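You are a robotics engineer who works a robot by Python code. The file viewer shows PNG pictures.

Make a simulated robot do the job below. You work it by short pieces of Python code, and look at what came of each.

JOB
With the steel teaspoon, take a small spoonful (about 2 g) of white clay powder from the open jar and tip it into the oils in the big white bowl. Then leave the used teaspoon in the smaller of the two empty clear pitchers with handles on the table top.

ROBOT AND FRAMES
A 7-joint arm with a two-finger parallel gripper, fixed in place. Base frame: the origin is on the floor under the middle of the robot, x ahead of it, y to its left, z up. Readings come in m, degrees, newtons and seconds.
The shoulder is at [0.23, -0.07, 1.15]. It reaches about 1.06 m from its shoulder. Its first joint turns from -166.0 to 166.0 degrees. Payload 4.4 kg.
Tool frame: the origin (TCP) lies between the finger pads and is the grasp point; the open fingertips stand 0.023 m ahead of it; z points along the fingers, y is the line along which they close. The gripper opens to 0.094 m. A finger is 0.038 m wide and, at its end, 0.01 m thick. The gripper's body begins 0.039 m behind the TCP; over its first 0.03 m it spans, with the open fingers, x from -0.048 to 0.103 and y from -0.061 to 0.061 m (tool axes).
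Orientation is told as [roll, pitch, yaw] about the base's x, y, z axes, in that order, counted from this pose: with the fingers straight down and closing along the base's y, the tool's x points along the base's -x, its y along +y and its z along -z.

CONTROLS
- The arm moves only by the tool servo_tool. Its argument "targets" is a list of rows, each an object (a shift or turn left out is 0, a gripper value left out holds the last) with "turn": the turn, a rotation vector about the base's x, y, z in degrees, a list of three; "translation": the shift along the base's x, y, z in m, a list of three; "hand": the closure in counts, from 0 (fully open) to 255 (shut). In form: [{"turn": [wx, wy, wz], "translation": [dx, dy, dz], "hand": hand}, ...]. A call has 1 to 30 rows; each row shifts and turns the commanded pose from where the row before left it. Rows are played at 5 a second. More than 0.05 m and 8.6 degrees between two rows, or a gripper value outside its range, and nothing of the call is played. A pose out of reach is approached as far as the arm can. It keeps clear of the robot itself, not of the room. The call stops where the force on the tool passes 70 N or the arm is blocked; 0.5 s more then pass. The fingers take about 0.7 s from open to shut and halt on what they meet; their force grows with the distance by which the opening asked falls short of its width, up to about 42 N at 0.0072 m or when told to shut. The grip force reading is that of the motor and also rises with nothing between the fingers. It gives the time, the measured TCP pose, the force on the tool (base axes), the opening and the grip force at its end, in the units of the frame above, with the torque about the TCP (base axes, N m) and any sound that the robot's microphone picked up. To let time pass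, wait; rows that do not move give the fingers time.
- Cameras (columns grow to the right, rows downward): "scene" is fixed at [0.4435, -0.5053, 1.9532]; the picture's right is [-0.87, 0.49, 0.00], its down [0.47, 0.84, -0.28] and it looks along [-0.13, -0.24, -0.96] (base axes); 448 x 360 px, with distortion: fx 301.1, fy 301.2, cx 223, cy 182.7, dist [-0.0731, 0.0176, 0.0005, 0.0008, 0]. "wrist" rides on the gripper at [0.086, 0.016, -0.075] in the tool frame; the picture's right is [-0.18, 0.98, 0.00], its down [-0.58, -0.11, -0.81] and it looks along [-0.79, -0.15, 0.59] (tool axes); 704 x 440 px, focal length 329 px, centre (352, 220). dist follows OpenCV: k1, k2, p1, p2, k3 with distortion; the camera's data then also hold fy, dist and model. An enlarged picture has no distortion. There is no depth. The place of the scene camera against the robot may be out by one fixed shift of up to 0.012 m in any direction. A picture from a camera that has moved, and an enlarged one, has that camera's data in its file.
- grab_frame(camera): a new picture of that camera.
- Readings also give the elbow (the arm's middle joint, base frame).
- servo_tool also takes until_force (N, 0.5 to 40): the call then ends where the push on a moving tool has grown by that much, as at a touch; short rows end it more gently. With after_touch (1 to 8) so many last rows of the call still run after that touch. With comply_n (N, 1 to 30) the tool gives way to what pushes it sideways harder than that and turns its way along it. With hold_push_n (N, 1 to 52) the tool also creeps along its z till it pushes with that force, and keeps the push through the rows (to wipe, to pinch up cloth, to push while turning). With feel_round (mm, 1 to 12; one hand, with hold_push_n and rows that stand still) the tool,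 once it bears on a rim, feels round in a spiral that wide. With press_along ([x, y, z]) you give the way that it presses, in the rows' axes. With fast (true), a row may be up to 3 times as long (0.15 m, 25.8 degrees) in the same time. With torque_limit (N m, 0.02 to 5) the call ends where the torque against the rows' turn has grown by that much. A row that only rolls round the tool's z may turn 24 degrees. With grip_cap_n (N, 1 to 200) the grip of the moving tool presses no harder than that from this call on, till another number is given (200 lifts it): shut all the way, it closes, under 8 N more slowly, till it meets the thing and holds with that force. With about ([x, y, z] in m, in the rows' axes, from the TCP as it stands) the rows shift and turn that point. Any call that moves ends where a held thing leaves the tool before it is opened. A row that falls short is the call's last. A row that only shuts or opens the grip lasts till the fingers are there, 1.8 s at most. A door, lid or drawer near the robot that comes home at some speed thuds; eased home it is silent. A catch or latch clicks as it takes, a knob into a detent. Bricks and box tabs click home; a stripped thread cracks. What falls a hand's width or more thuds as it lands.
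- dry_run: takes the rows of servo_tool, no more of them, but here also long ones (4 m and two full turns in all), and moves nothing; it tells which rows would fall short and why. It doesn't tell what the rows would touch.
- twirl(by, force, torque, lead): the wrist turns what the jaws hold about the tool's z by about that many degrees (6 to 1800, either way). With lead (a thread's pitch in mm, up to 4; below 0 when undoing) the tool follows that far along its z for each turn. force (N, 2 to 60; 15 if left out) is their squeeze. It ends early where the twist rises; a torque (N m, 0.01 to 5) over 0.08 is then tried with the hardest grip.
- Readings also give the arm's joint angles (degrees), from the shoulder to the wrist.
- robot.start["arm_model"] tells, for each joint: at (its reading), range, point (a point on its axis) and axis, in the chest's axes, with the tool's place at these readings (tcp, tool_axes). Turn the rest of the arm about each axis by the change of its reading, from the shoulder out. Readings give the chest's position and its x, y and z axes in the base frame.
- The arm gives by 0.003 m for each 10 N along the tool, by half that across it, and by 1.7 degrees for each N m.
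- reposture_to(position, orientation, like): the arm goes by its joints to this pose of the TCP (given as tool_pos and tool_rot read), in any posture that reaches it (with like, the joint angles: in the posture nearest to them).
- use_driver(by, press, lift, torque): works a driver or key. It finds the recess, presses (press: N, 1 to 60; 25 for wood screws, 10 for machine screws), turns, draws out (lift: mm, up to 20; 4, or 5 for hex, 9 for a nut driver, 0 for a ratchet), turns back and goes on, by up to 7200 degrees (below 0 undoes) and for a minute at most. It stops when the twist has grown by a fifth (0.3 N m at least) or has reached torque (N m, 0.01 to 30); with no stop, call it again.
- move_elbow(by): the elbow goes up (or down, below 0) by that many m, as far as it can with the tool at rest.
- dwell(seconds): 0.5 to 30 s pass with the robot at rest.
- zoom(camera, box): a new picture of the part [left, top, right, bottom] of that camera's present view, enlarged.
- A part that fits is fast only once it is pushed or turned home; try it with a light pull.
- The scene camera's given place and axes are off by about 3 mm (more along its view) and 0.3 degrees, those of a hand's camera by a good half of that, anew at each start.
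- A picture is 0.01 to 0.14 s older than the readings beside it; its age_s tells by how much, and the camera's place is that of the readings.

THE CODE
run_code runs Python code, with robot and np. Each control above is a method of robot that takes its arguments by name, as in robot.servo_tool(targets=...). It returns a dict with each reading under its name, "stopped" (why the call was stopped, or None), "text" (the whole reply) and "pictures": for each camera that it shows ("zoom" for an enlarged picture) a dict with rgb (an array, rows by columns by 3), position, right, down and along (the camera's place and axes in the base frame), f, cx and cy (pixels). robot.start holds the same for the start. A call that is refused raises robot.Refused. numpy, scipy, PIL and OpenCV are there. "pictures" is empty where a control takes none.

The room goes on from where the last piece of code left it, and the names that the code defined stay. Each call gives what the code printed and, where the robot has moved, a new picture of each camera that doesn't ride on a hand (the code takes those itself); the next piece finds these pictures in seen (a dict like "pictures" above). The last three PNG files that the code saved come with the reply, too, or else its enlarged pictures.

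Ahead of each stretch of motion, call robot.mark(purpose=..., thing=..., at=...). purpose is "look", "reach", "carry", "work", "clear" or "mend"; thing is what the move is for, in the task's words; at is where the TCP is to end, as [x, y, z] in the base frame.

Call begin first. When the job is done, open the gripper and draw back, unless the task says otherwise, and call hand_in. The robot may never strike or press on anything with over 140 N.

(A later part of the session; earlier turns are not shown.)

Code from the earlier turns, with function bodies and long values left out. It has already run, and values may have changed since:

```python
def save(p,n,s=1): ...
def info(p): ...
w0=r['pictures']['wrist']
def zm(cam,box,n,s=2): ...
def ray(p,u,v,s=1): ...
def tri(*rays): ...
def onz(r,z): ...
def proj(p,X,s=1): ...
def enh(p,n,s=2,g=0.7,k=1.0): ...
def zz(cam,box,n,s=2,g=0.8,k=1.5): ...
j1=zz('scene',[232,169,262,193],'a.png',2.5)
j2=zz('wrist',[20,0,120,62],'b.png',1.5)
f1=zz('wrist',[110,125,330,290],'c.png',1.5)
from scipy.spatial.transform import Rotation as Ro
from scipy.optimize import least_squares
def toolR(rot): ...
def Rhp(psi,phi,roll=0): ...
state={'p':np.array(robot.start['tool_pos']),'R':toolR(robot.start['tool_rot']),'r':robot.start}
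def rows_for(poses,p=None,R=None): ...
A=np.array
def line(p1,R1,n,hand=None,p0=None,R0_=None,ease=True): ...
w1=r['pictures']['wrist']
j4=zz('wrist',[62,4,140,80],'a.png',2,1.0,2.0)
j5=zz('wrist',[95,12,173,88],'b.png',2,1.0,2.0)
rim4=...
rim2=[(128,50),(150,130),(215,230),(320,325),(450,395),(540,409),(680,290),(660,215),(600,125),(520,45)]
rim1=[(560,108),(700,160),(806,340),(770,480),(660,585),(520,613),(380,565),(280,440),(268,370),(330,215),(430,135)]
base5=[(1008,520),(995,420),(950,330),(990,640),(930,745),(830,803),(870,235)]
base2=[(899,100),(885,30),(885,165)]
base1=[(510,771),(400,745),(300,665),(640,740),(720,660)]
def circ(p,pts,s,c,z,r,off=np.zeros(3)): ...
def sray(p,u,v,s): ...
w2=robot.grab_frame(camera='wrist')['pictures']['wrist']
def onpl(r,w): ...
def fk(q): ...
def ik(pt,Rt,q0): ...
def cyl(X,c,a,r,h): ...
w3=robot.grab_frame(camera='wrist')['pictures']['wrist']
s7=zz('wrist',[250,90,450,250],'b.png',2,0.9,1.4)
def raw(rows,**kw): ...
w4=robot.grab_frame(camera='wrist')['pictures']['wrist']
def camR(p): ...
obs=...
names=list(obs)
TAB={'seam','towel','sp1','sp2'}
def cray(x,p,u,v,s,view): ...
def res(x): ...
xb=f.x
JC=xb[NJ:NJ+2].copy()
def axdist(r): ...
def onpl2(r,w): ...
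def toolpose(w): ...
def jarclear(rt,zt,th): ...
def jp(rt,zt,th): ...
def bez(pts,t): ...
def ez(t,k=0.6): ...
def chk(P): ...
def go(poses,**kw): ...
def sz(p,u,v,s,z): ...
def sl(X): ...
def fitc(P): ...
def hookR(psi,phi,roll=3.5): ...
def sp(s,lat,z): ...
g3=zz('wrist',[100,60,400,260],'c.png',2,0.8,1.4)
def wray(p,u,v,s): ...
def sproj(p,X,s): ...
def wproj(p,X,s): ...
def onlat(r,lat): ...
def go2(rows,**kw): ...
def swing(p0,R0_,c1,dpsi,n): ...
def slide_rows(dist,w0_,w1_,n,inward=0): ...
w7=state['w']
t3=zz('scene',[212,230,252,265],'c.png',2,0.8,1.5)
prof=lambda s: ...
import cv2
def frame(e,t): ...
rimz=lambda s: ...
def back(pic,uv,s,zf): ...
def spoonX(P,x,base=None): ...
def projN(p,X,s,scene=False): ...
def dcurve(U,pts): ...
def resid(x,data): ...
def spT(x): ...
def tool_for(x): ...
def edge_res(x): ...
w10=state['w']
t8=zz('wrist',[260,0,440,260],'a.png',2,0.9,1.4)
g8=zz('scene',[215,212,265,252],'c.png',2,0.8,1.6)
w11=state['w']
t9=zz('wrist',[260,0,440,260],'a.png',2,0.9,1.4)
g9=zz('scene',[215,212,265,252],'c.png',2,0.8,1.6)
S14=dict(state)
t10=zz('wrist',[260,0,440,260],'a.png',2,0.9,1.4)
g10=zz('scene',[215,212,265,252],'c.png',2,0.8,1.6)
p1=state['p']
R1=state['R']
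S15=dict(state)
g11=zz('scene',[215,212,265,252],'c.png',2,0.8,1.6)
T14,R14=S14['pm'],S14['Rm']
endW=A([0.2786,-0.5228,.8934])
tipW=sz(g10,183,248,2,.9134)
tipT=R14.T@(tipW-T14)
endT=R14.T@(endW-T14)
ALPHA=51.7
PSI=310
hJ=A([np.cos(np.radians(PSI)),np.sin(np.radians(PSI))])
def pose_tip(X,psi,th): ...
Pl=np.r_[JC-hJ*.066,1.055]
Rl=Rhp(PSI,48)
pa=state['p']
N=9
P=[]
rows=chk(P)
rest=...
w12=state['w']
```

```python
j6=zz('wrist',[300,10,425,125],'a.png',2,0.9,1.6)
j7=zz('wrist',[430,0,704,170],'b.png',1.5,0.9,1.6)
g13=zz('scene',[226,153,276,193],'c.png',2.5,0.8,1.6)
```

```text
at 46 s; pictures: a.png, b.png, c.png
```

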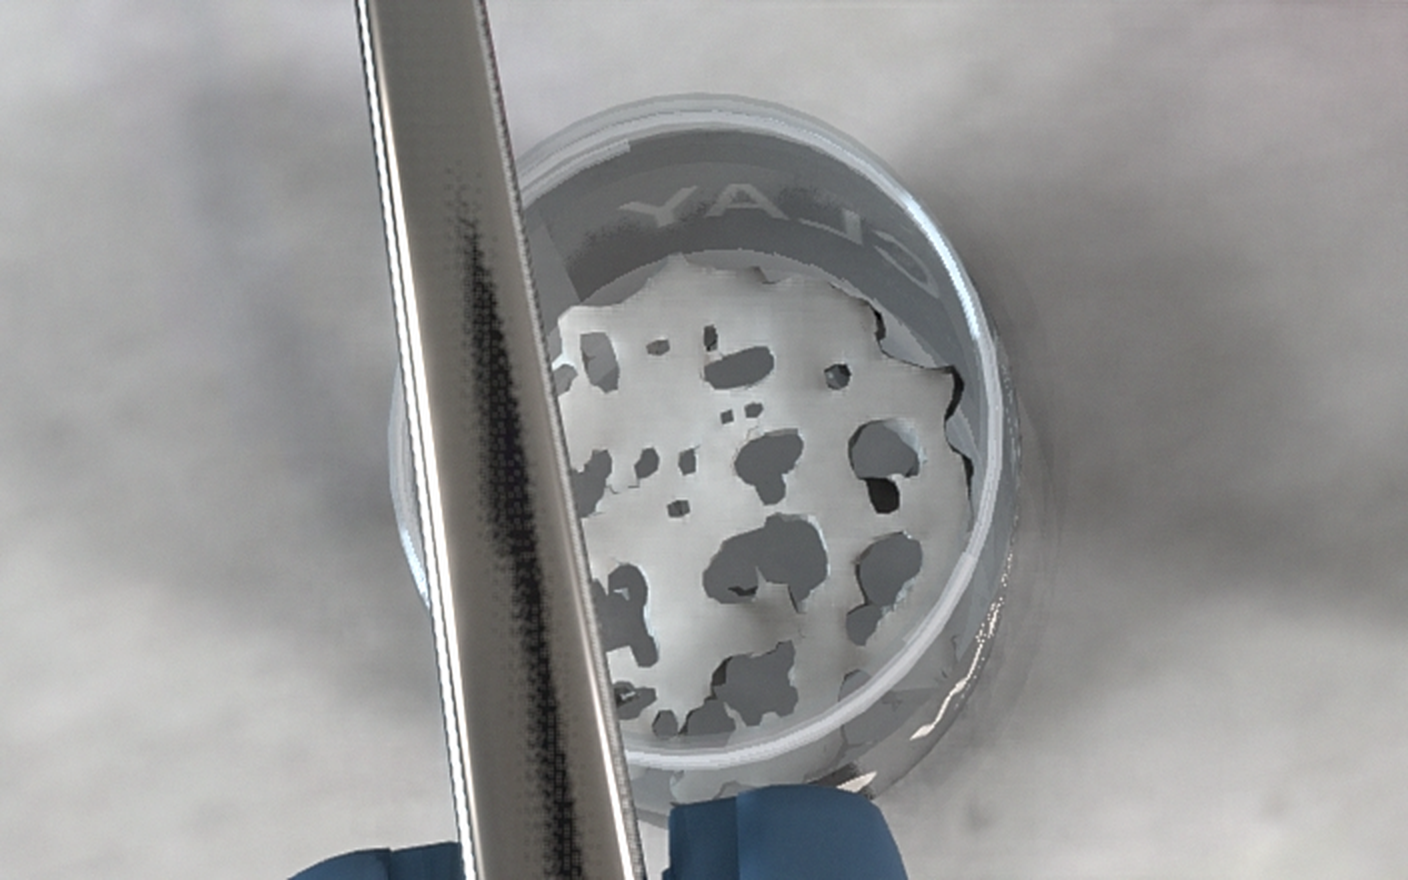

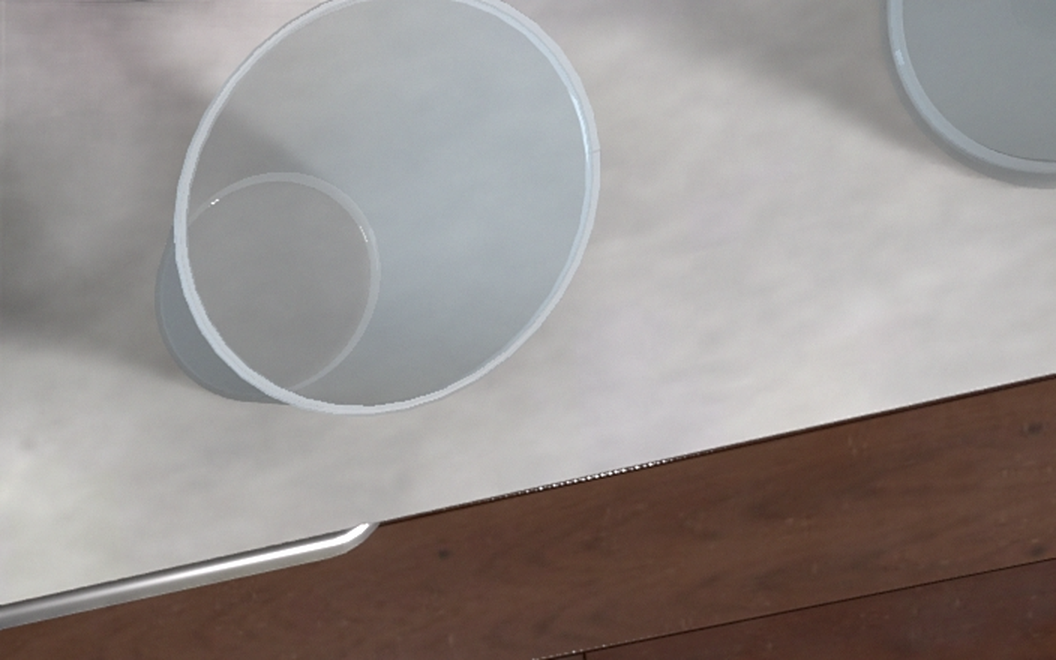

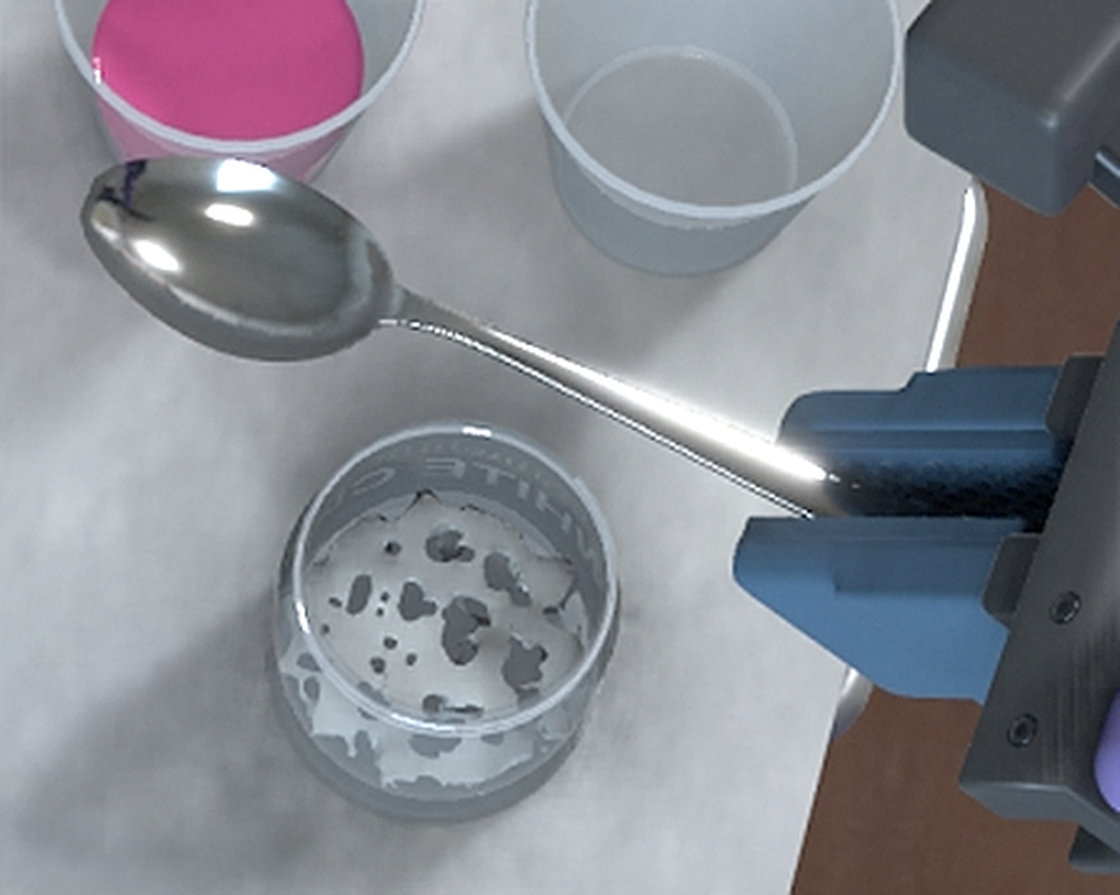

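```python
VW=[w0,w1,w2,w3,w4,w12,S14['w'],S15['w'],w10,w11,w7]   # views 0..10
NV=len(VW);NJ=12+6*NV
rim6=[(700,94),(600,105),(800,108),(900,175),(965,270),(1002,420),(985,560),(920,675),(820,745),(700,771),(390,480),(400,545)]
obs2={k:list(v) for k,v in obs.items()}
obs2['B'].append((j6,837,376,2,5));obs2['s2'].append((j6,657,347,2,5));obs2['s3'].append((j6,687,461,2,5));obs2['peak'].append((j6,955,370,2,5))
obs2['seam'].append((w12,59,364,1.5,5))
def tpose(x,view):
    T,R=toolpose(VW[view]);k=12+6*view;o=VW[view]['position'];dR=Ro.from_rotvec(x[k+3:k+6]).as_matrix();return o+x[k:k+3]+dR@(T-o),dR@R
def toolray(x,p,u,v,s):
    o,d=ray(p,u,v,s);C=camR(p);T,R=toolpose(p);return R.T@(o+C@x[0:3]-T),R.T@Ro.from_rotvec(C@x[3:6]).apply(d)
padw=[(t8,546,421,2,-.0291),(t9,594,415,2,-.0182),(s7,470,186,2,-.0258),(f1,535,50,1.5,-.0941),(g3,582,341,2,-.094),(t8,830,376,2,.0291),(t9,779,384,2,.0182),(s7,884,118,2,.0258),(t10,733,391,2,.0085),(w2,633,158,1.5,.0538),(w1,723,146,1.5,.0941)]
pads=[(g13,750,519,2.5,-.0085,5),(g10,668,456,2,-.0085,6),(g11,669,444,2,-.0085,7),(g8,631,478,2,-.0291,8),(g9,662,467,2,-.0182,9),(t3,305,503,2,-.036,10)]
tips=[(g13,84,198,2.5,5),(g10,183,245,2,6),(g11,178,225,2,7)]
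def res2(x):
    out=[x[0:3]/.0017,x[3:6]/np.radians(.17),x[6:9]/.008,x[9:12]/np.radians(.3)]
    for v in range(NV): out+=[x[12+6*v:15+6*v]/.0007,x[15+6*v:18+6*v]/np.radians(.1)]
    c=x[NJ:NJ+2];zr,rr,rb,zt=x[NJ+2:NJ+6];out.append([(zt-.9)/.0007])
    for pic,pts,s,view,z,r_ in [(j6,rim6,2,5,zr,rr),(j4,rim4,2,1,zr,rr),(j2,rim2,1.5,0,zr,rr),(j1,rim1,2.5,'s',zr,rr),(j5,base5,2,1,zt+.0015,rb),(j2,base2,1.5,0,zt+.0015,rb),(j1,base1,2.5,'s',zt+.0015,rb)]:
        out.append([(np.hypot(*(onz(cray(x,pic,*uv,s,view),z)[:2]-c))-r_)/.0008 for uv in pts])
    for i,n in enumerate(names):
        X=x[NJ+6+3*i:NJ+9+3*i]
        if n in TAB: out.append([(X[2]-zt)/(.0003 if n!='seam' else .001)])
        for ob in obs2[n]:
            o,d=cray(x,*ob);out.append(np.cross(X-o,d)/.0005)
    px,pb,pz=x[-6:-3];tt=x[-3:]
    out.append([(px-.018)/.001,(pb-.0005)/.0005,(pz-.023)/.0005])
    for p,u,v,s,w in padw:
        o,d=toolray(x,p,u,v,s);out.append(np.cross(A([px,w/2+np.sign(w)*pb,pz])-o,d)/.0004)
    for p,u,v,s,w,view in pads:
        T,R=tpose(x,view);o,d=cray(x,p,u,v,s,'s');out.append(np.cross(T+R@A([px,w/2+np.sign(w)*pb,pz])-o,d)/.0006)
    for p,u,v,s,view in tips:
        T,R=tpose(x,view);o,d=cray(x,p,u,v,s,'s');out.append(np.cross(T+R@tt-o,d)/.0006)
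    T,R=tpose(x,6);out.append([((T+R@tt)[2]-zt-.0135)/.0012])
    return np.concatenate(out)
x0=np.r_[xb[:12],np.zeros(6*NV),xb[42:],.018,.0005,.023,tipT]
f=least_squares(res2,x0,x_scale=.001,loss='soft_l1',f_scale=2,max_nfev=15);xb2=f.x
sd=np.sqrt(np.diag(np.linalg.inv(f.jac.T@f.jac)))
print('cost',f.cost,len(f.fun),'mount',xb2[:3],np.degrees(xb2[3:6]),'scene',xb2[6:9],np.degrees(xb2[9:12]))
print('jar',xb2[NJ:NJ+6],sd[NJ:NJ+6]);print('pad',xb2[-6:-3],'tip',xb2[-3:],sd[-3:])
for i,n in enumerate(names): print(n,xb2[NJ+6+3*i:NJ+9+3*i])
c=xb2[NJ:NJ+2]
print('inner rim',[round(np.hypot(*(onz(cray(xb2,j6,*uv,2,5),xb2[NJ+2])[:2]-c)),4) for uv in [(700,110),(880,180),(985,420),(905,662),(700,750),(690,733),(895,645)]])
for uv,z in [((425,5),.906),((490,440),.902)]:
    o,d=toolray(xb2,j6,*uv,2);print([o+d*t for t in (.105,.115,.125)])
```

```text
cost 46.26637222088745 348 mount [ 0.     -0.0002 -0.0047] [-0.0107 -0.0165 -0.1125] scene [ 0.0034  0.0004 -0.0046] [ 0.1451 -0.0676  0.0256]
jar [ 0.2315 -0.7259  0.9568  0.0252  0.0254  0.8999] [0.0005 0.0006 0.0009 0.0001 0.0004 0.0006]
pad [0.0181 0.0009 0.0231] tip [ 0.1073 -0.0005  0.076 ] [0.001  0.0006 0.0012]
seam [ 0.4285 -0.4371  0.8999]
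towel [ 0.5407 -0.3595  0.9   ]
sp1 [ 0.3672 -0.6448  0.8998]
sp2 [ 0.5939 -0.4659  0.8999]
tip [ 0.3263 -0.5939  0.9095]
neck [ 0.3715 -0.5841  0.9123]
end [ 0.463  -0.5656  0.9021]
B [ 0.2301 -0.743   0.9187]
s2 [ 0.2461 -0.7368  0.9173]
s3 [ 0.2381 -0.7298  0.9178]
peak [ 0.2207 -0.7488  0.9189]
tipB [ 0.2564 -0.723   0.9168]
t3 [ 0.2505 -0.7089  0.9203]
inner rim [np.float64(0.0237), np.float64(0.0236), np.float64(0.0237), np.float64(0.0248), np.float64(0.0238), np.float64(0.0224), np.float64(0.0233)]
[array([0.0544, 0.0025, 0.0206]), array([0.0509, 0.0011, 0.0299]), array([ 0.0475, -0.0002,  0.0392])]
[array([0.0416, 0.0021, 0.0148]), array([0.037 , 0.0007, 0.0236]), array([ 0.0323, -0.0007,  0.0323])]
at 46 s; pictures: none, as the robot has not moved
```

```python
xb=np.r_[xb2[:12],xb[12:]];JC=xb2[NJ:NJ+2].copy();tipT=xb2[-3:].copy();TZ=.8999
def hitcyl(r,rad,far):
    o,d=r;a=d[:2]@d[:2];b=2*(o[:2]-JC)@d[:2];c=(o[:2]-JC)@(o[:2]-JC)-rad**2;D=b*b-4*a*c
    if D<0: return None
    t=(-b+(1 if far else -1)*np.sqrt(D))/2/a;return round(o[2]+t*d[2],4)
for rad in(.0245,.0255):
    print(rad,'near j5',[hitcyl(cray(xb2,j5,*uv,2,1),rad,False) for uv in [(965,540),(955,460),(930,680),(800,760),(900,340)]],
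      'far j6',[hitcyl(cray(xb2,j6,*uv,2,5),rad,True) for uv in [(740,250),(640,265),(830,272),(920,340)]],
      'far scene',[hitcyl(cray(xb2,j1,*uv,2.5,'s'),rad,True) for uv in [(430,235),(560,228),(670,292)]],
      'near scene',[hitcyl(cray(xb2,j1,*uv,2.5,'s'),rad,False) for uv in [(510,735),(420,718),(620,705)]])
for n,a,b in [('blobE',(760,575),(613,405)),('dark',(885,495),(468,310))]:
    print(n,tri(cray(xb2,j6,*a,2,5),cray(xb2,j5,*b,2,1)))
j8=zz('wrist',[345,40,395,100],'a.png',2,0.8,1.8)
```

```text
0.0245 near j5 [np.float64(0.9067), np.float64(0.9071), np.float64(0.9063), np.float64(0.9104), np.float64(0.9087)] far j6 [np.float64(0.9196), np.float64(0.9207), np.float64(0.9187), np.float64(0.9179)] far scene [np.float64(0.9209), np.float64(0.9212), np.float64(0.9176)] near scene [np.float64(0.9123), np.float64(0.9126), np.float64(0.9149)]
0.0255 near j5 [np.float64(0.9081), np.float64(0.9086), np.float64(0.9078), np.float64(0.913), np.float64(0.9106)] far j6 [np.float64(0.9161), np.float64(0.9175), np.float64(0.9146), np.float64(0.912)] far scene [np.float64(0.9173), np.float64(0.9181), np.float64(0.9142)] near scene [np.float64(0.9161), np.float64(0.9162), np.float64(0.9197)]
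blobE (array([ 0.2272, -0.725 ,  0.9173]), [0.00020707263957547075, 0.00020707263957543383])
dark (array([ 0.2204, -0.7366,  0.9182]), [0.00030067686519708064, 0.0003006768651971059])
at 46 s; pictures: a.png
```

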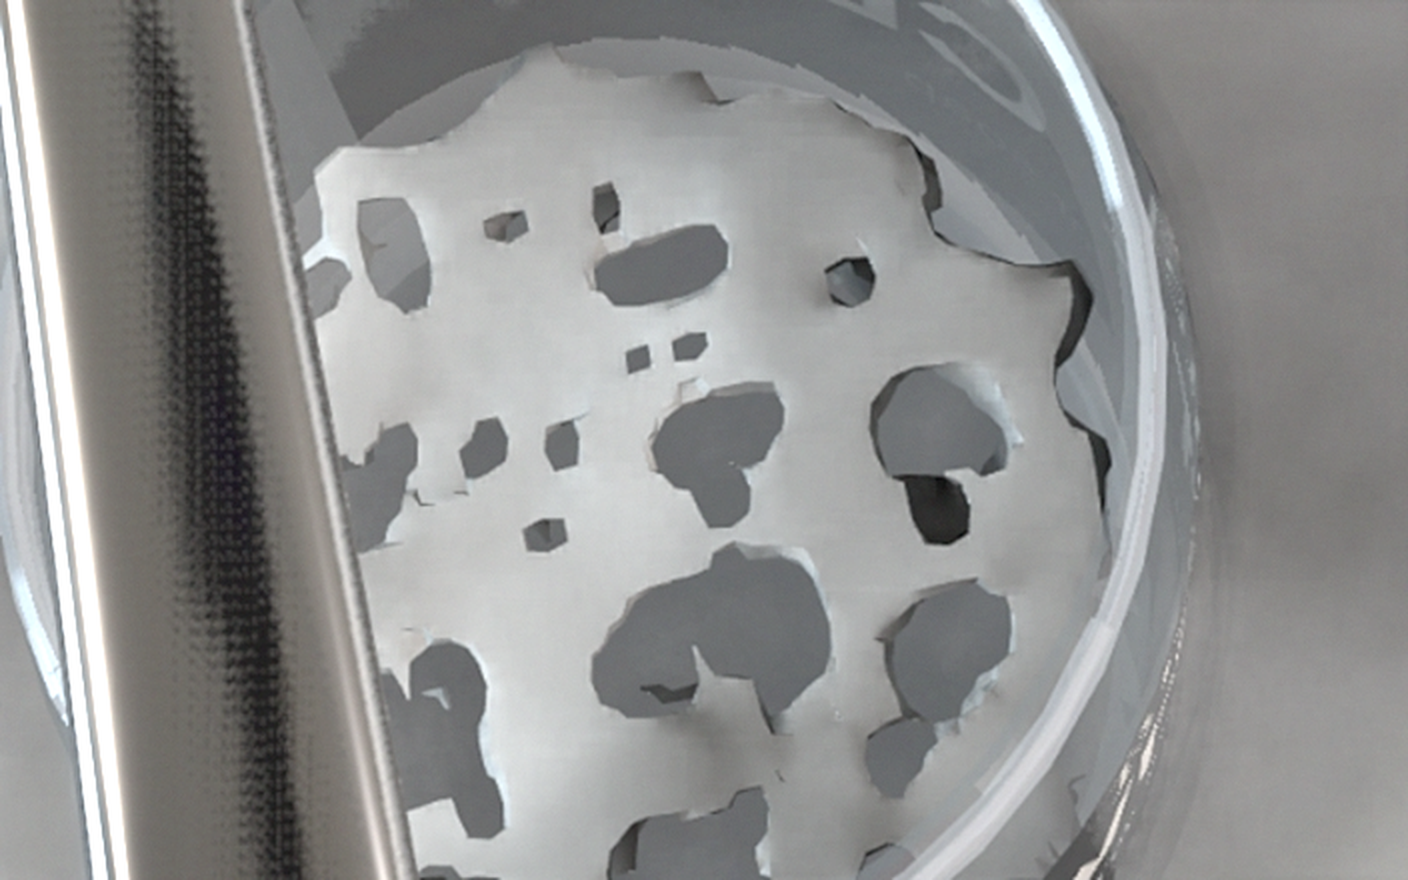

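```python
print([hitcyl(cray(xb2,j5,*uv,2,1),.0265,False) for uv in [(628,222),(945,335)]])
# spoon attitude in the tool: lying frame -> tool pitch
chord=tipT-A([-.0074+.0012,0,-.0044-.002]);print(np.degrees(np.arctan2(chord[0],chord[2])),np.linalg.norm(chord))
ALPHA=51.7
bias=np.zeros(3)
Ph,Rh_=jp(-.002,.975,68);print(Ph)
pa=state['p'];N=12;P=[(p,R,255) for p,R,_ in line(Ph,Rh_,N)]
print(A([p+R@tipT for p,R,_ in P]))
rows=chk(P);print(robot.dry_run(targets=rows)['text'])
robot.mark(purpose='carry',thing='steel teaspoon to the open jar of white clay',at=[float(v) for v in Ph])
r=go(P);S17=dict(state)
g14=zz('scene',[226,153,276,193],'c.png',2.5,0.8,1.6)
enh(state['w'],'a.png',1.5,.8,1.3)
print('tip predicted',sproj(g14,state['pm']+state['Rm']@tipT,2.5),'jar centre',sproj(g14,np.r_[JC,.975],2.5))
```

```text
[np.float64(0.9414), np.float64(0.905)]
54.034750382125864 0.14027862699630508
[ 0.1941 -0.6821  1.0942]
[[ 0.2763 -0.7752  1.0639]
 [ 0.2765 -0.7758  1.0553]
 [ 0.276  -0.7755  1.045 ]
 [ 0.2744 -0.774   1.0336]
 [ 0.2713 -0.7708  1.0219]
 [ 0.2669 -0.766   1.0105]
 [ 0.2613 -0.7597  1.0003]
 [ 0.2547 -0.7523  0.9916]
 [ 0.2478 -0.7444  0.9848]
 [ 0.241  -0.7367  0.98  ]
 [ 0.2349 -0.7298  0.9768]
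 [ 0.2302 -0.7244  0.975 ]]
12 rows; max step 0.004144870378532252 7.427256944444441
every row is in reach
clock: 49.4
tool_pos: [0.1946, -0.6804, 1.0931]
tool_rot: [0.1, -29.6, 130.1]
wrist_force: [0.0, 0.6, -0.6]
moment: [0.0, -0.01, 0.02]
width: 0.0085
grip_force: 28.0
joint angles: [56.3, 51.4, -52.1, 89.9, -164.2, -74.2, -59.2]
elbow: [0.4127, -0.4038, 1.4206]
joints allow a turn about the tool's z of: [270.0, -110.0]
chest position: [0.2305, -0.0005, 1.1501]
chest axes: [[1.0, 0.0, -0.001], [0.0, 1.0, 0.0014], [0.001, -0.0014, 1.0]]
err mm [-1.2741  0.2662 -1.3074] deg [-0.201  -0.0512  0.0528] tip [ 0.2291 -0.7245  0.9739]
tip predicted [484.7774 541.2663] jar centre [466.8651 538.6901]
at 49 s; pictures: scene, c.png, a.png
```

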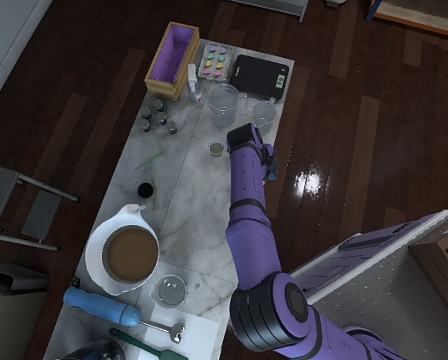

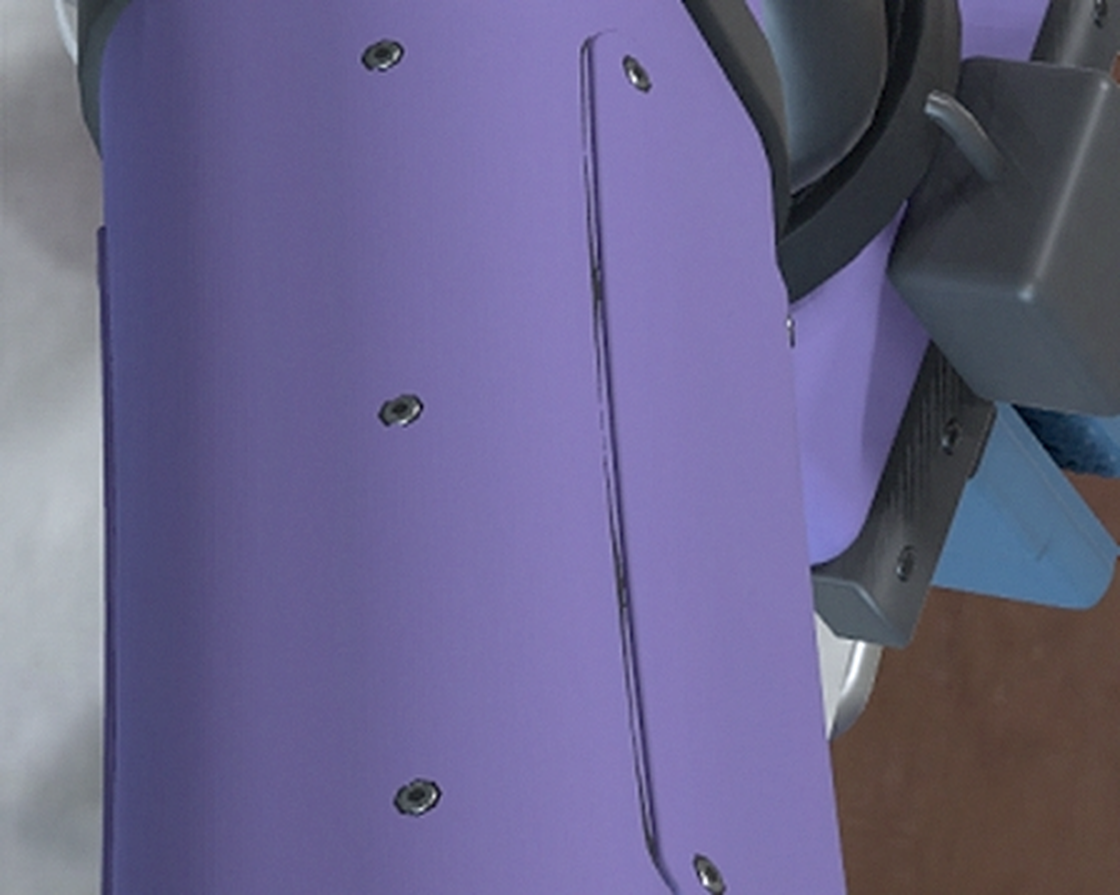

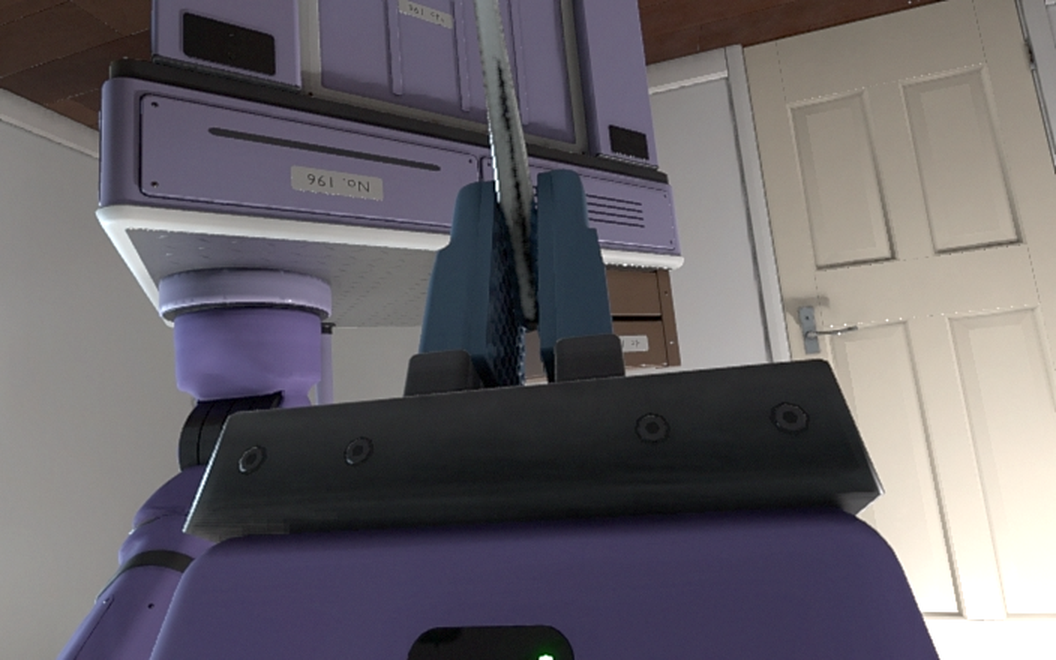

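```python
q=A(state['r']['joint angles'])
def ik3(pt,Rt,q0,j3):
    f=lambda q:np.r_[(fk(q)[0]-pt)*100,Ro.from_matrix(fk(q)[1]@Rt.T).as_rotvec()*30,(q[2]-j3)*.1,(q-q0)*0.0005]
    return least_squares(f,q0).x
for j3 in (-20,10,40):
  for ps in (310,270,230):
    hh=A([np.cos(np.radians(ps)),np.sin(np.radians(ps))]);qq=A([90,45,j3,100,-20,70,-110.]);out=[]
    for rt,zt,th in [(-.002,.975,68),(0,.905,66),(.0225,.905,50),(.022,.93,30),(.02,.955,10),(.02,1.0,-4)]:
        p,R=pose_tip(np.r_[JC+hh*rt,zt],ps,th);qq=ik3(p,R,qq,j3);out.append(np.round(qq[4:]).astype(int).tolist())
    print(j3,ps,out)
```

```text
-20 310 [[-7, 73, -220], [-4, 65, -220], [7, 48, -229], [38, 31, -260], [86, 34, -310], [102, 46, -327]]
-20 270 [[11, 82, -190], [13, 73, -191], [17, 51, -194], [31, 23, -207], [-41, -15, -134], [-15, -32, -158]]
-20 230 [[30, 79, -159], [32, 71, -163], [27, 51, -159], [14, 27, -144], [-58, 13, -68], [-97, 23, -27]]
10 310 [[-24, 77, -205], [-25, 69, -202], [-19, 49, -207], [0, 26, -228], [70, 18, -302], [98, 29, -332]]
10 270 [[-5, 81, -175], [-7, 72, -174], [-8, 50, -173], [-16, 21, -165], [24, -12, -206], [8, -31, -191]]
10 230 [[13, 74, -145], [12, 65, -146], [2, 47, -139], [-26, 29, -109], [-82, 29, -51], [-100, 41, -31]]
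40 310 [[-41, 86, -191], [-45, 79, -187], [-44, 59, -188], [-41, 33, -193], [-28, 8, -212], [-83, -10, -160]]
40 270 [[-22, 85, -159], [-27, 77, -157], [-34, 57, -152], [-55, 32, -133], [-121, 26, -70], [-150, 37, -44]]
40 230 [[-7, 73, -129], [-12, 65, -127], [-27, 51, -115], [-57, 41, -85], [-92, 48, -50], [-106, 60, -37]]
at 49 s; pictures: none, as the robot has not moved
```

```python
bias=A([.0007,-.0004,.0011])
def jpb(rt,zt,th,lat=0):
    p,R=pose_tip(np.r_[JC+hJ*rt+A([-hJ[1],hJ[0]])*lat,zt],PSI,th);return (p+bias,R,255)
def tipnow():
    X=state['pm']+state['Rm']@tipT;d=X[:2]-JC;return A([d@hJ,d@A([-hJ[1],hJ[0]]),X[2]])
seq=[(-.001,.969,68),(.0,.958,68),(.0,.946,68),(.0,.934,68),(.0,.926,68)]
print([np.round(jarclear(*s),4) for s in seq+[(0,.918,68),(0,.912,68),(0,.906,68)]])
robot.mark(purpose='work',thing='white clay powder: dip the teaspoon into the open jar',at=[float(v) for v in jp(0,.906,68)[0]])
r=go([jpb(*s) for s in seq]);print(tipnow())
r=go([jpb(0,z,68) for z in np.linspace(.9235,.906,8)],until_force=2.0);print(tipnow())
enh(state['w'],'a.png',1.5,.8,1.3)
t12=zz('wrist',[260,0,440,260],'b.png',1.5,0.9,1.4)
g14=zz('scene',[216,153,276,203],'c.png',2.5,0.8,1.6)
```

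```text
[array([0.0219, 1.    , 0.9687]), array([0.0156, 0.02  , 0.9577]), array([0.0096, 0.02  , 0.9457]), array([0.0043, 0.0217, 0.9337]), array([0.0033, 0.0217, 0.9257]), array([0.0033, 0.0217, 0.9177]), array([0.0037, 0.0217, 0.9117]), array([0.0046, 0.0217, 0.9057])]
clock: 50.9
tool_pos: [0.1963, -0.684, 1.0458]
tool_rot: [0.1, -29.5, 130.2]
wrist_force: [-0.4, -0.1, -0.7]
moment: [-0.01, -0.01, 0.01]
width: 0.0085
grip_force: 27.7
joint angles: [53.2, 59.6, -58.6, 90.3, -154.3, -73.0, -65.0]
elbow: [0.4473, -0.4223, 1.367]
joints allow a turn about the tool's z of: [270.0, -110.0]
chest position: [0.2306, -0.0005, 1.1501]
chest axes: [[1.0, 0.0, -0.001], [0.0, 1.0, 0.0014], [0.001, -0.0014, 1.0]]
err mm [-0.9174 -0.0417 -0.0505] deg [-0.1103  0.049   0.1242] tip [ 0.2312 -0.7265  0.9271]
[ 0.0003 -0.0006  0.9271]
clock: 52.9
tool_pos: [0.196, -0.6815, 1.0251]
tool_rot: [0.1, -29.5, 130.2]
wrist_force: [0.0, -1.0, -0.4]
moment: [-0.03, -0.03, 0.01]
width: 0.0085
grip_force: 27.5
joint angles: [51.0, 65.0, -64.0, 90.9, -147.3, -73.9, -69.8]
elbow: [0.4732, -0.4292, 1.3272]
joints allow a turn about the tool's z of: [270.0, -110.0]
chest position: [0.2306, -0.0005, 1.1501]
chest axes: [[1.0, 0.0, -0.001], [0.0, 1.0, 0.0014], [0.001, -0.0014, 1.0]]
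err mm [-1.6989  1.0204 -0.6266] deg [-0.2136 -0.1449  0.2174] tip [ 0.2309 -0.7256  0.9067]
[-0.0006 -0.0002  0.9067]
at 54 s; pictures: scene, a.png, b.png, c.png
```

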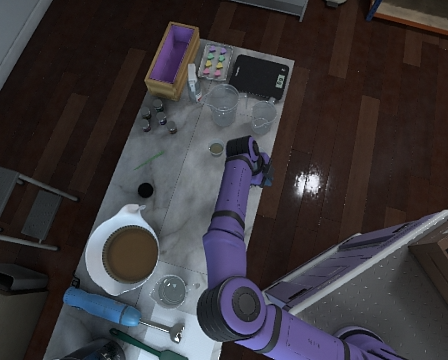

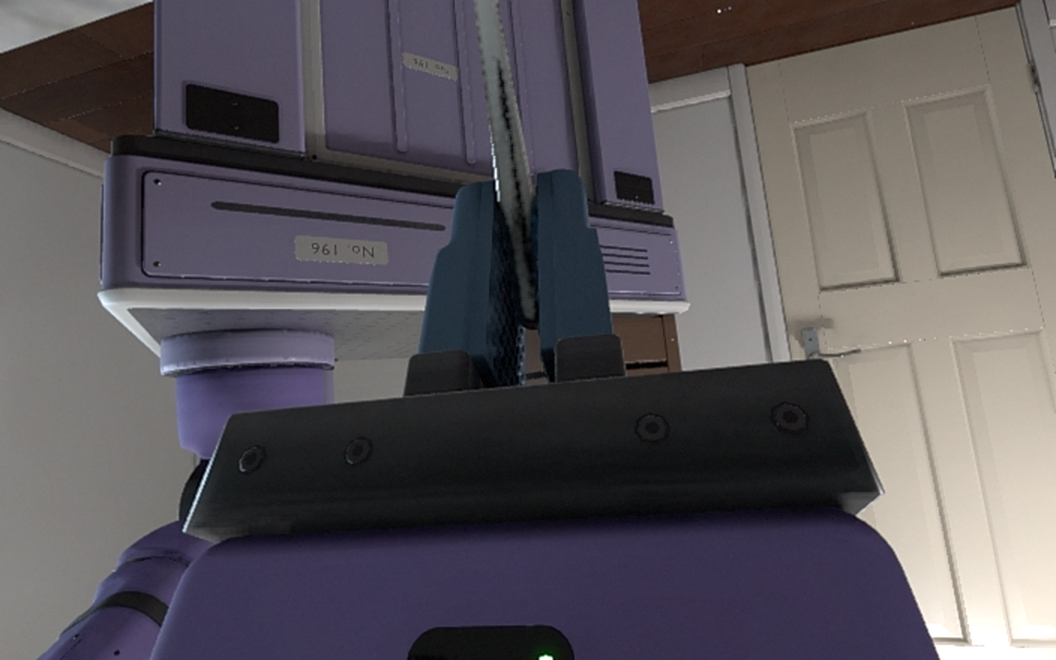

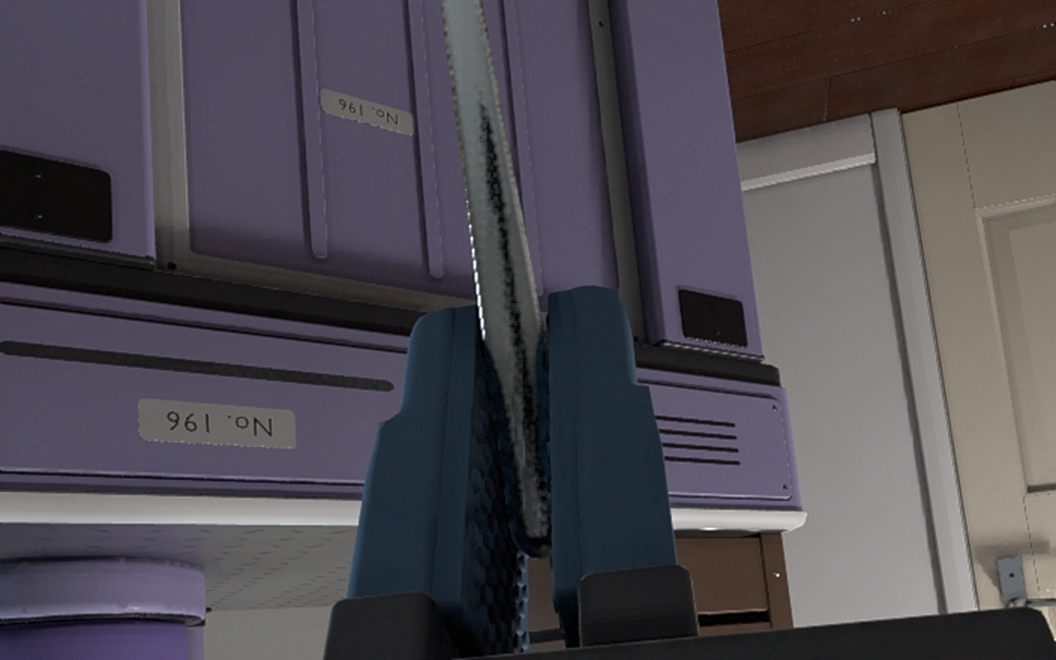

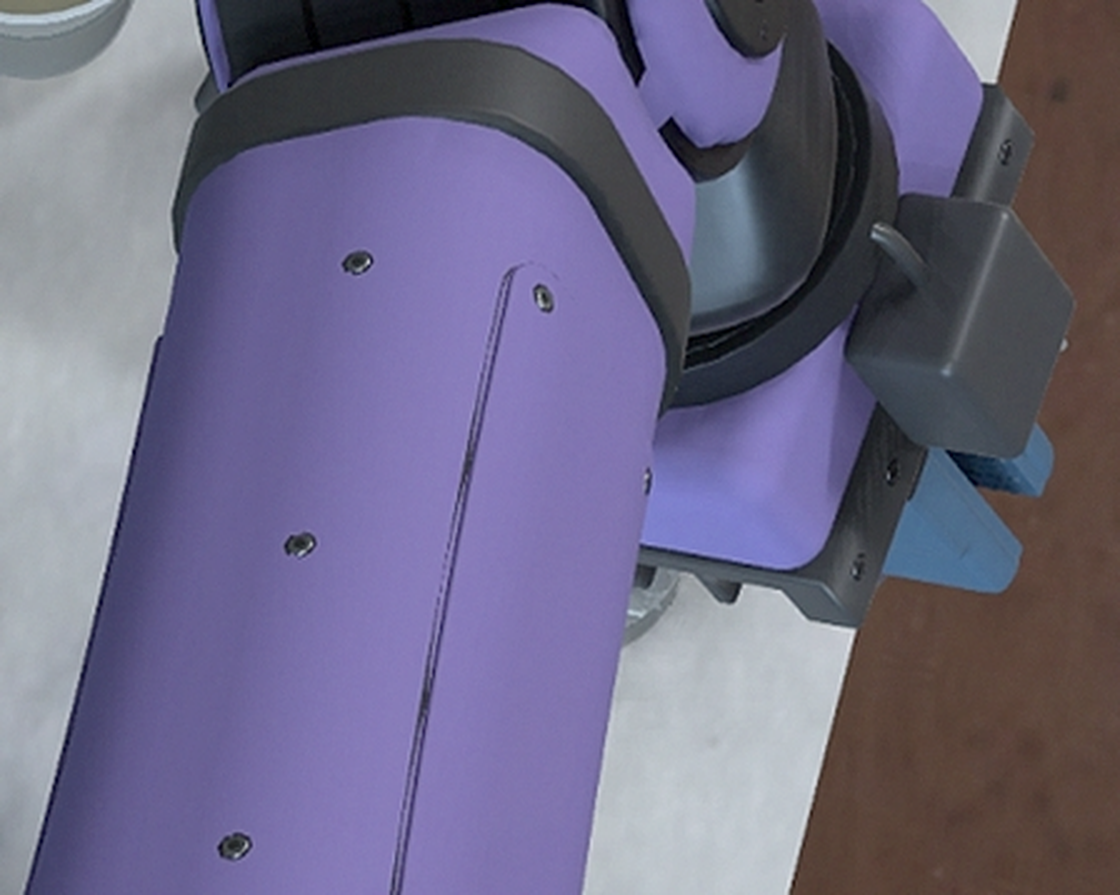

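```python
def thmin(rt,zt,m=.003):
    return next(t for t in np.arange(-10,90,.25) if all(jarclear(rt,zt,t+k)[0]>m for k in(0,1,2,4)))
seq=[(rt,.9055,thmin(rt,.9055,.0035)) for rt in (.0015,.004,.007,.010,.013,.0155,.017)];print(seq)
robot.mark(purpose='work',thing='white clay powder: scoop with the teaspoon',at=[float(v) for v in jp(.02,.97,0)[0]])
r=go([jpb(*s) for s in seq],until_force=3.0);print(tipnow())
g15=zz('scene',[226,158,276,198],'c.png',2.5,0.8,1.6)
t12=zz('wrist',[260,0,440,260],'b.png',1,0.9,1.4)
X=state['pm']+state['Rm']@tipT;print(sproj(g15,X,2.5))
```

```text
[(0.0015, 0.9055, np.float64(65.75)), (0.004, 0.9055, np.float64(63.5)), (0.007, 0.9055, np.float64(60.75)), (0.01, 0.9055, np.float64(58.75)), (0.013, 0.9055, np.float64(56.5)), (0.0155, 0.9055, np.float64(55.0)), (0.017, 0.9055, np.float64(54.0))]
clock: 55.7
tool_pos: [0.1907, -0.6737, 1.0078]
tool_rot: [-0.1, -15.4, 129.9]
wrist_force: [-0.2, -0.6, 1.4]
moment: [-0.02, 0.0, -0.01]
width: 0.0085
grip_force: 28.2
joint angles: [52.7, 59.5, -59.9, 98.5, -137.6, -62.5, -76.0]
elbow: [0.4502, -0.4203, 1.3689]
joints allow a turn about the tool's z of: [270.0, -110.0]
chest position: [0.2305, -0.0004, 1.1501]
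chest axes: [[1.0, 0.0, -0.001], [0.0, 1.0, 0.0013], [0.001, -0.0013, 1.0]]
err mm [ 0.5351  1.7845 -0.831 ] deg [-0.1816 -0.26   -0.0906] tip [ 0.244  -0.738   0.9062]
[0.0173 0.0019 0.9062]
[329.4705 524.6126]
at 56 s; pictures: scene, c.png, b.png
```

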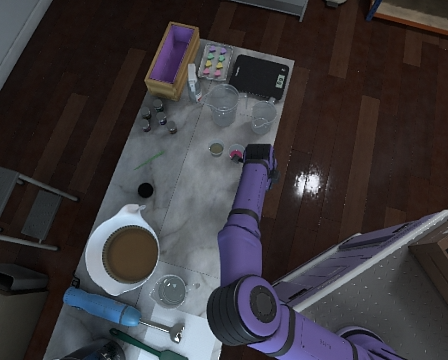

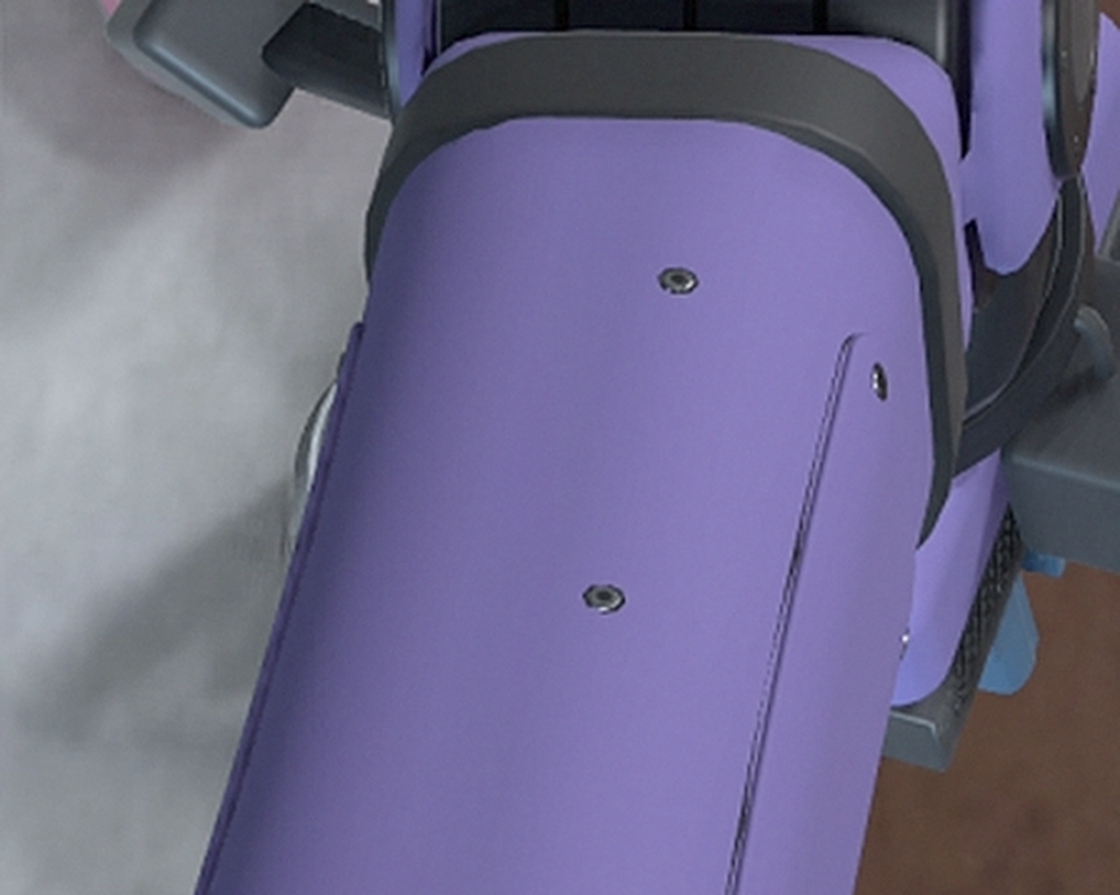

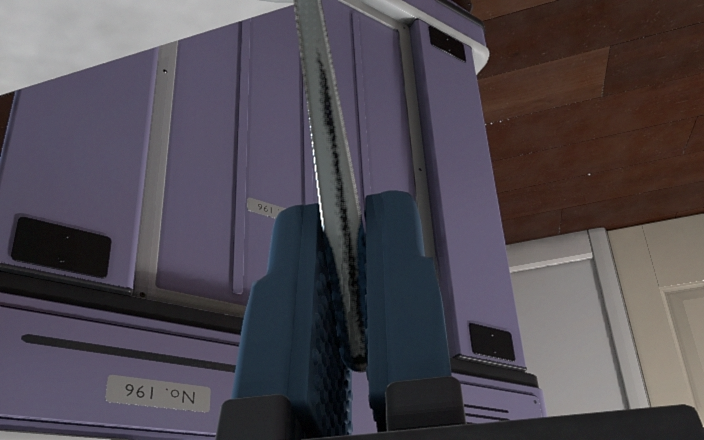

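```python
seq=[(rt,zt,thmin(rt,zt,.003)) for rt,zt in [(.019,.9055),(.021,.906),(.0218,.9085),(.022,.912),(.022,.916),(.022,.920),(.022,.924),(.022,.927)]];print(seq)
r=go([jpb(*s,lat=-.0007) for s in seq],until_force=3.0);print(tipnow())
g16=zz('scene',[226,163,266,195],'c.png',2.5,0.8,1.6)
X=state['pm']+state['Rm']@tipT;print(sproj(g16,X,2.5))
def overlay(p,n,s,pts):
    im=cv2.imread(n)
    for X in pts:
        u=sproj(p,X,s);cv2.circle(im,(int(u[0]),int(u[1])),3,(0,0,255),-1)
    cv2.imwrite('o_'+n,im)
ring=[np.r_[JC+.0252*A([np.cos(a),np.sin(a)]),.9568] for a in np.linspace(0,6.28,24)]
overlay(g16,'c.png',2.5,ring+[X])
```

```text
[(0.019, 0.9055, np.float64(52.5)), (0.021, 0.906, np.float64(51.0)), (0.0218, 0.9085, np.float64(48.75)), (0.022, 0.912, np.float64(46.25)), (0.022, 0.916, np.float64(43.0)), (0.022, 0.92, np.float64(40.0)), (0.022, 0.924, np.float64(37.0)), (0.022, 0.927, np.float64(34.5))]
clock: 61.0
tool_pos: [0.1734, -0.6566, 0.9959]
tool_rot: [-0.1, 4.1, 129.9]
wrist_force: [-0.6, 0.2, 1.5]
moment: [-0.05, -0.04, 0.01]
width: 0.0085
grip_force: 27.7
joint angles: [59.6, 50.0, -51.2, 109.2, -121.4, -48.4, -93.3]
elbow: [0.393, -0.4093, 1.433]
joints allow a turn about the tool's z of: [270.0, -110.0]
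chest position: [0.2304, -0.0004, 1.1501]
chest axes: [[1.0, 0.0001, -0.0009], [-0.0001, 1.0, 0.0013], [0.0009, -0.0013, 1.0]]
err mm [-0.6718 -0.5119  0.3978] deg [-0.1744 -0.1217 -0.0998] tip [ 0.2451 -0.7445  0.9289]
[ 0.023  -0.0015  0.9289]
[389.3149 426.7422]
at 61 s; pictures: scene, c.png, o_c.png
```

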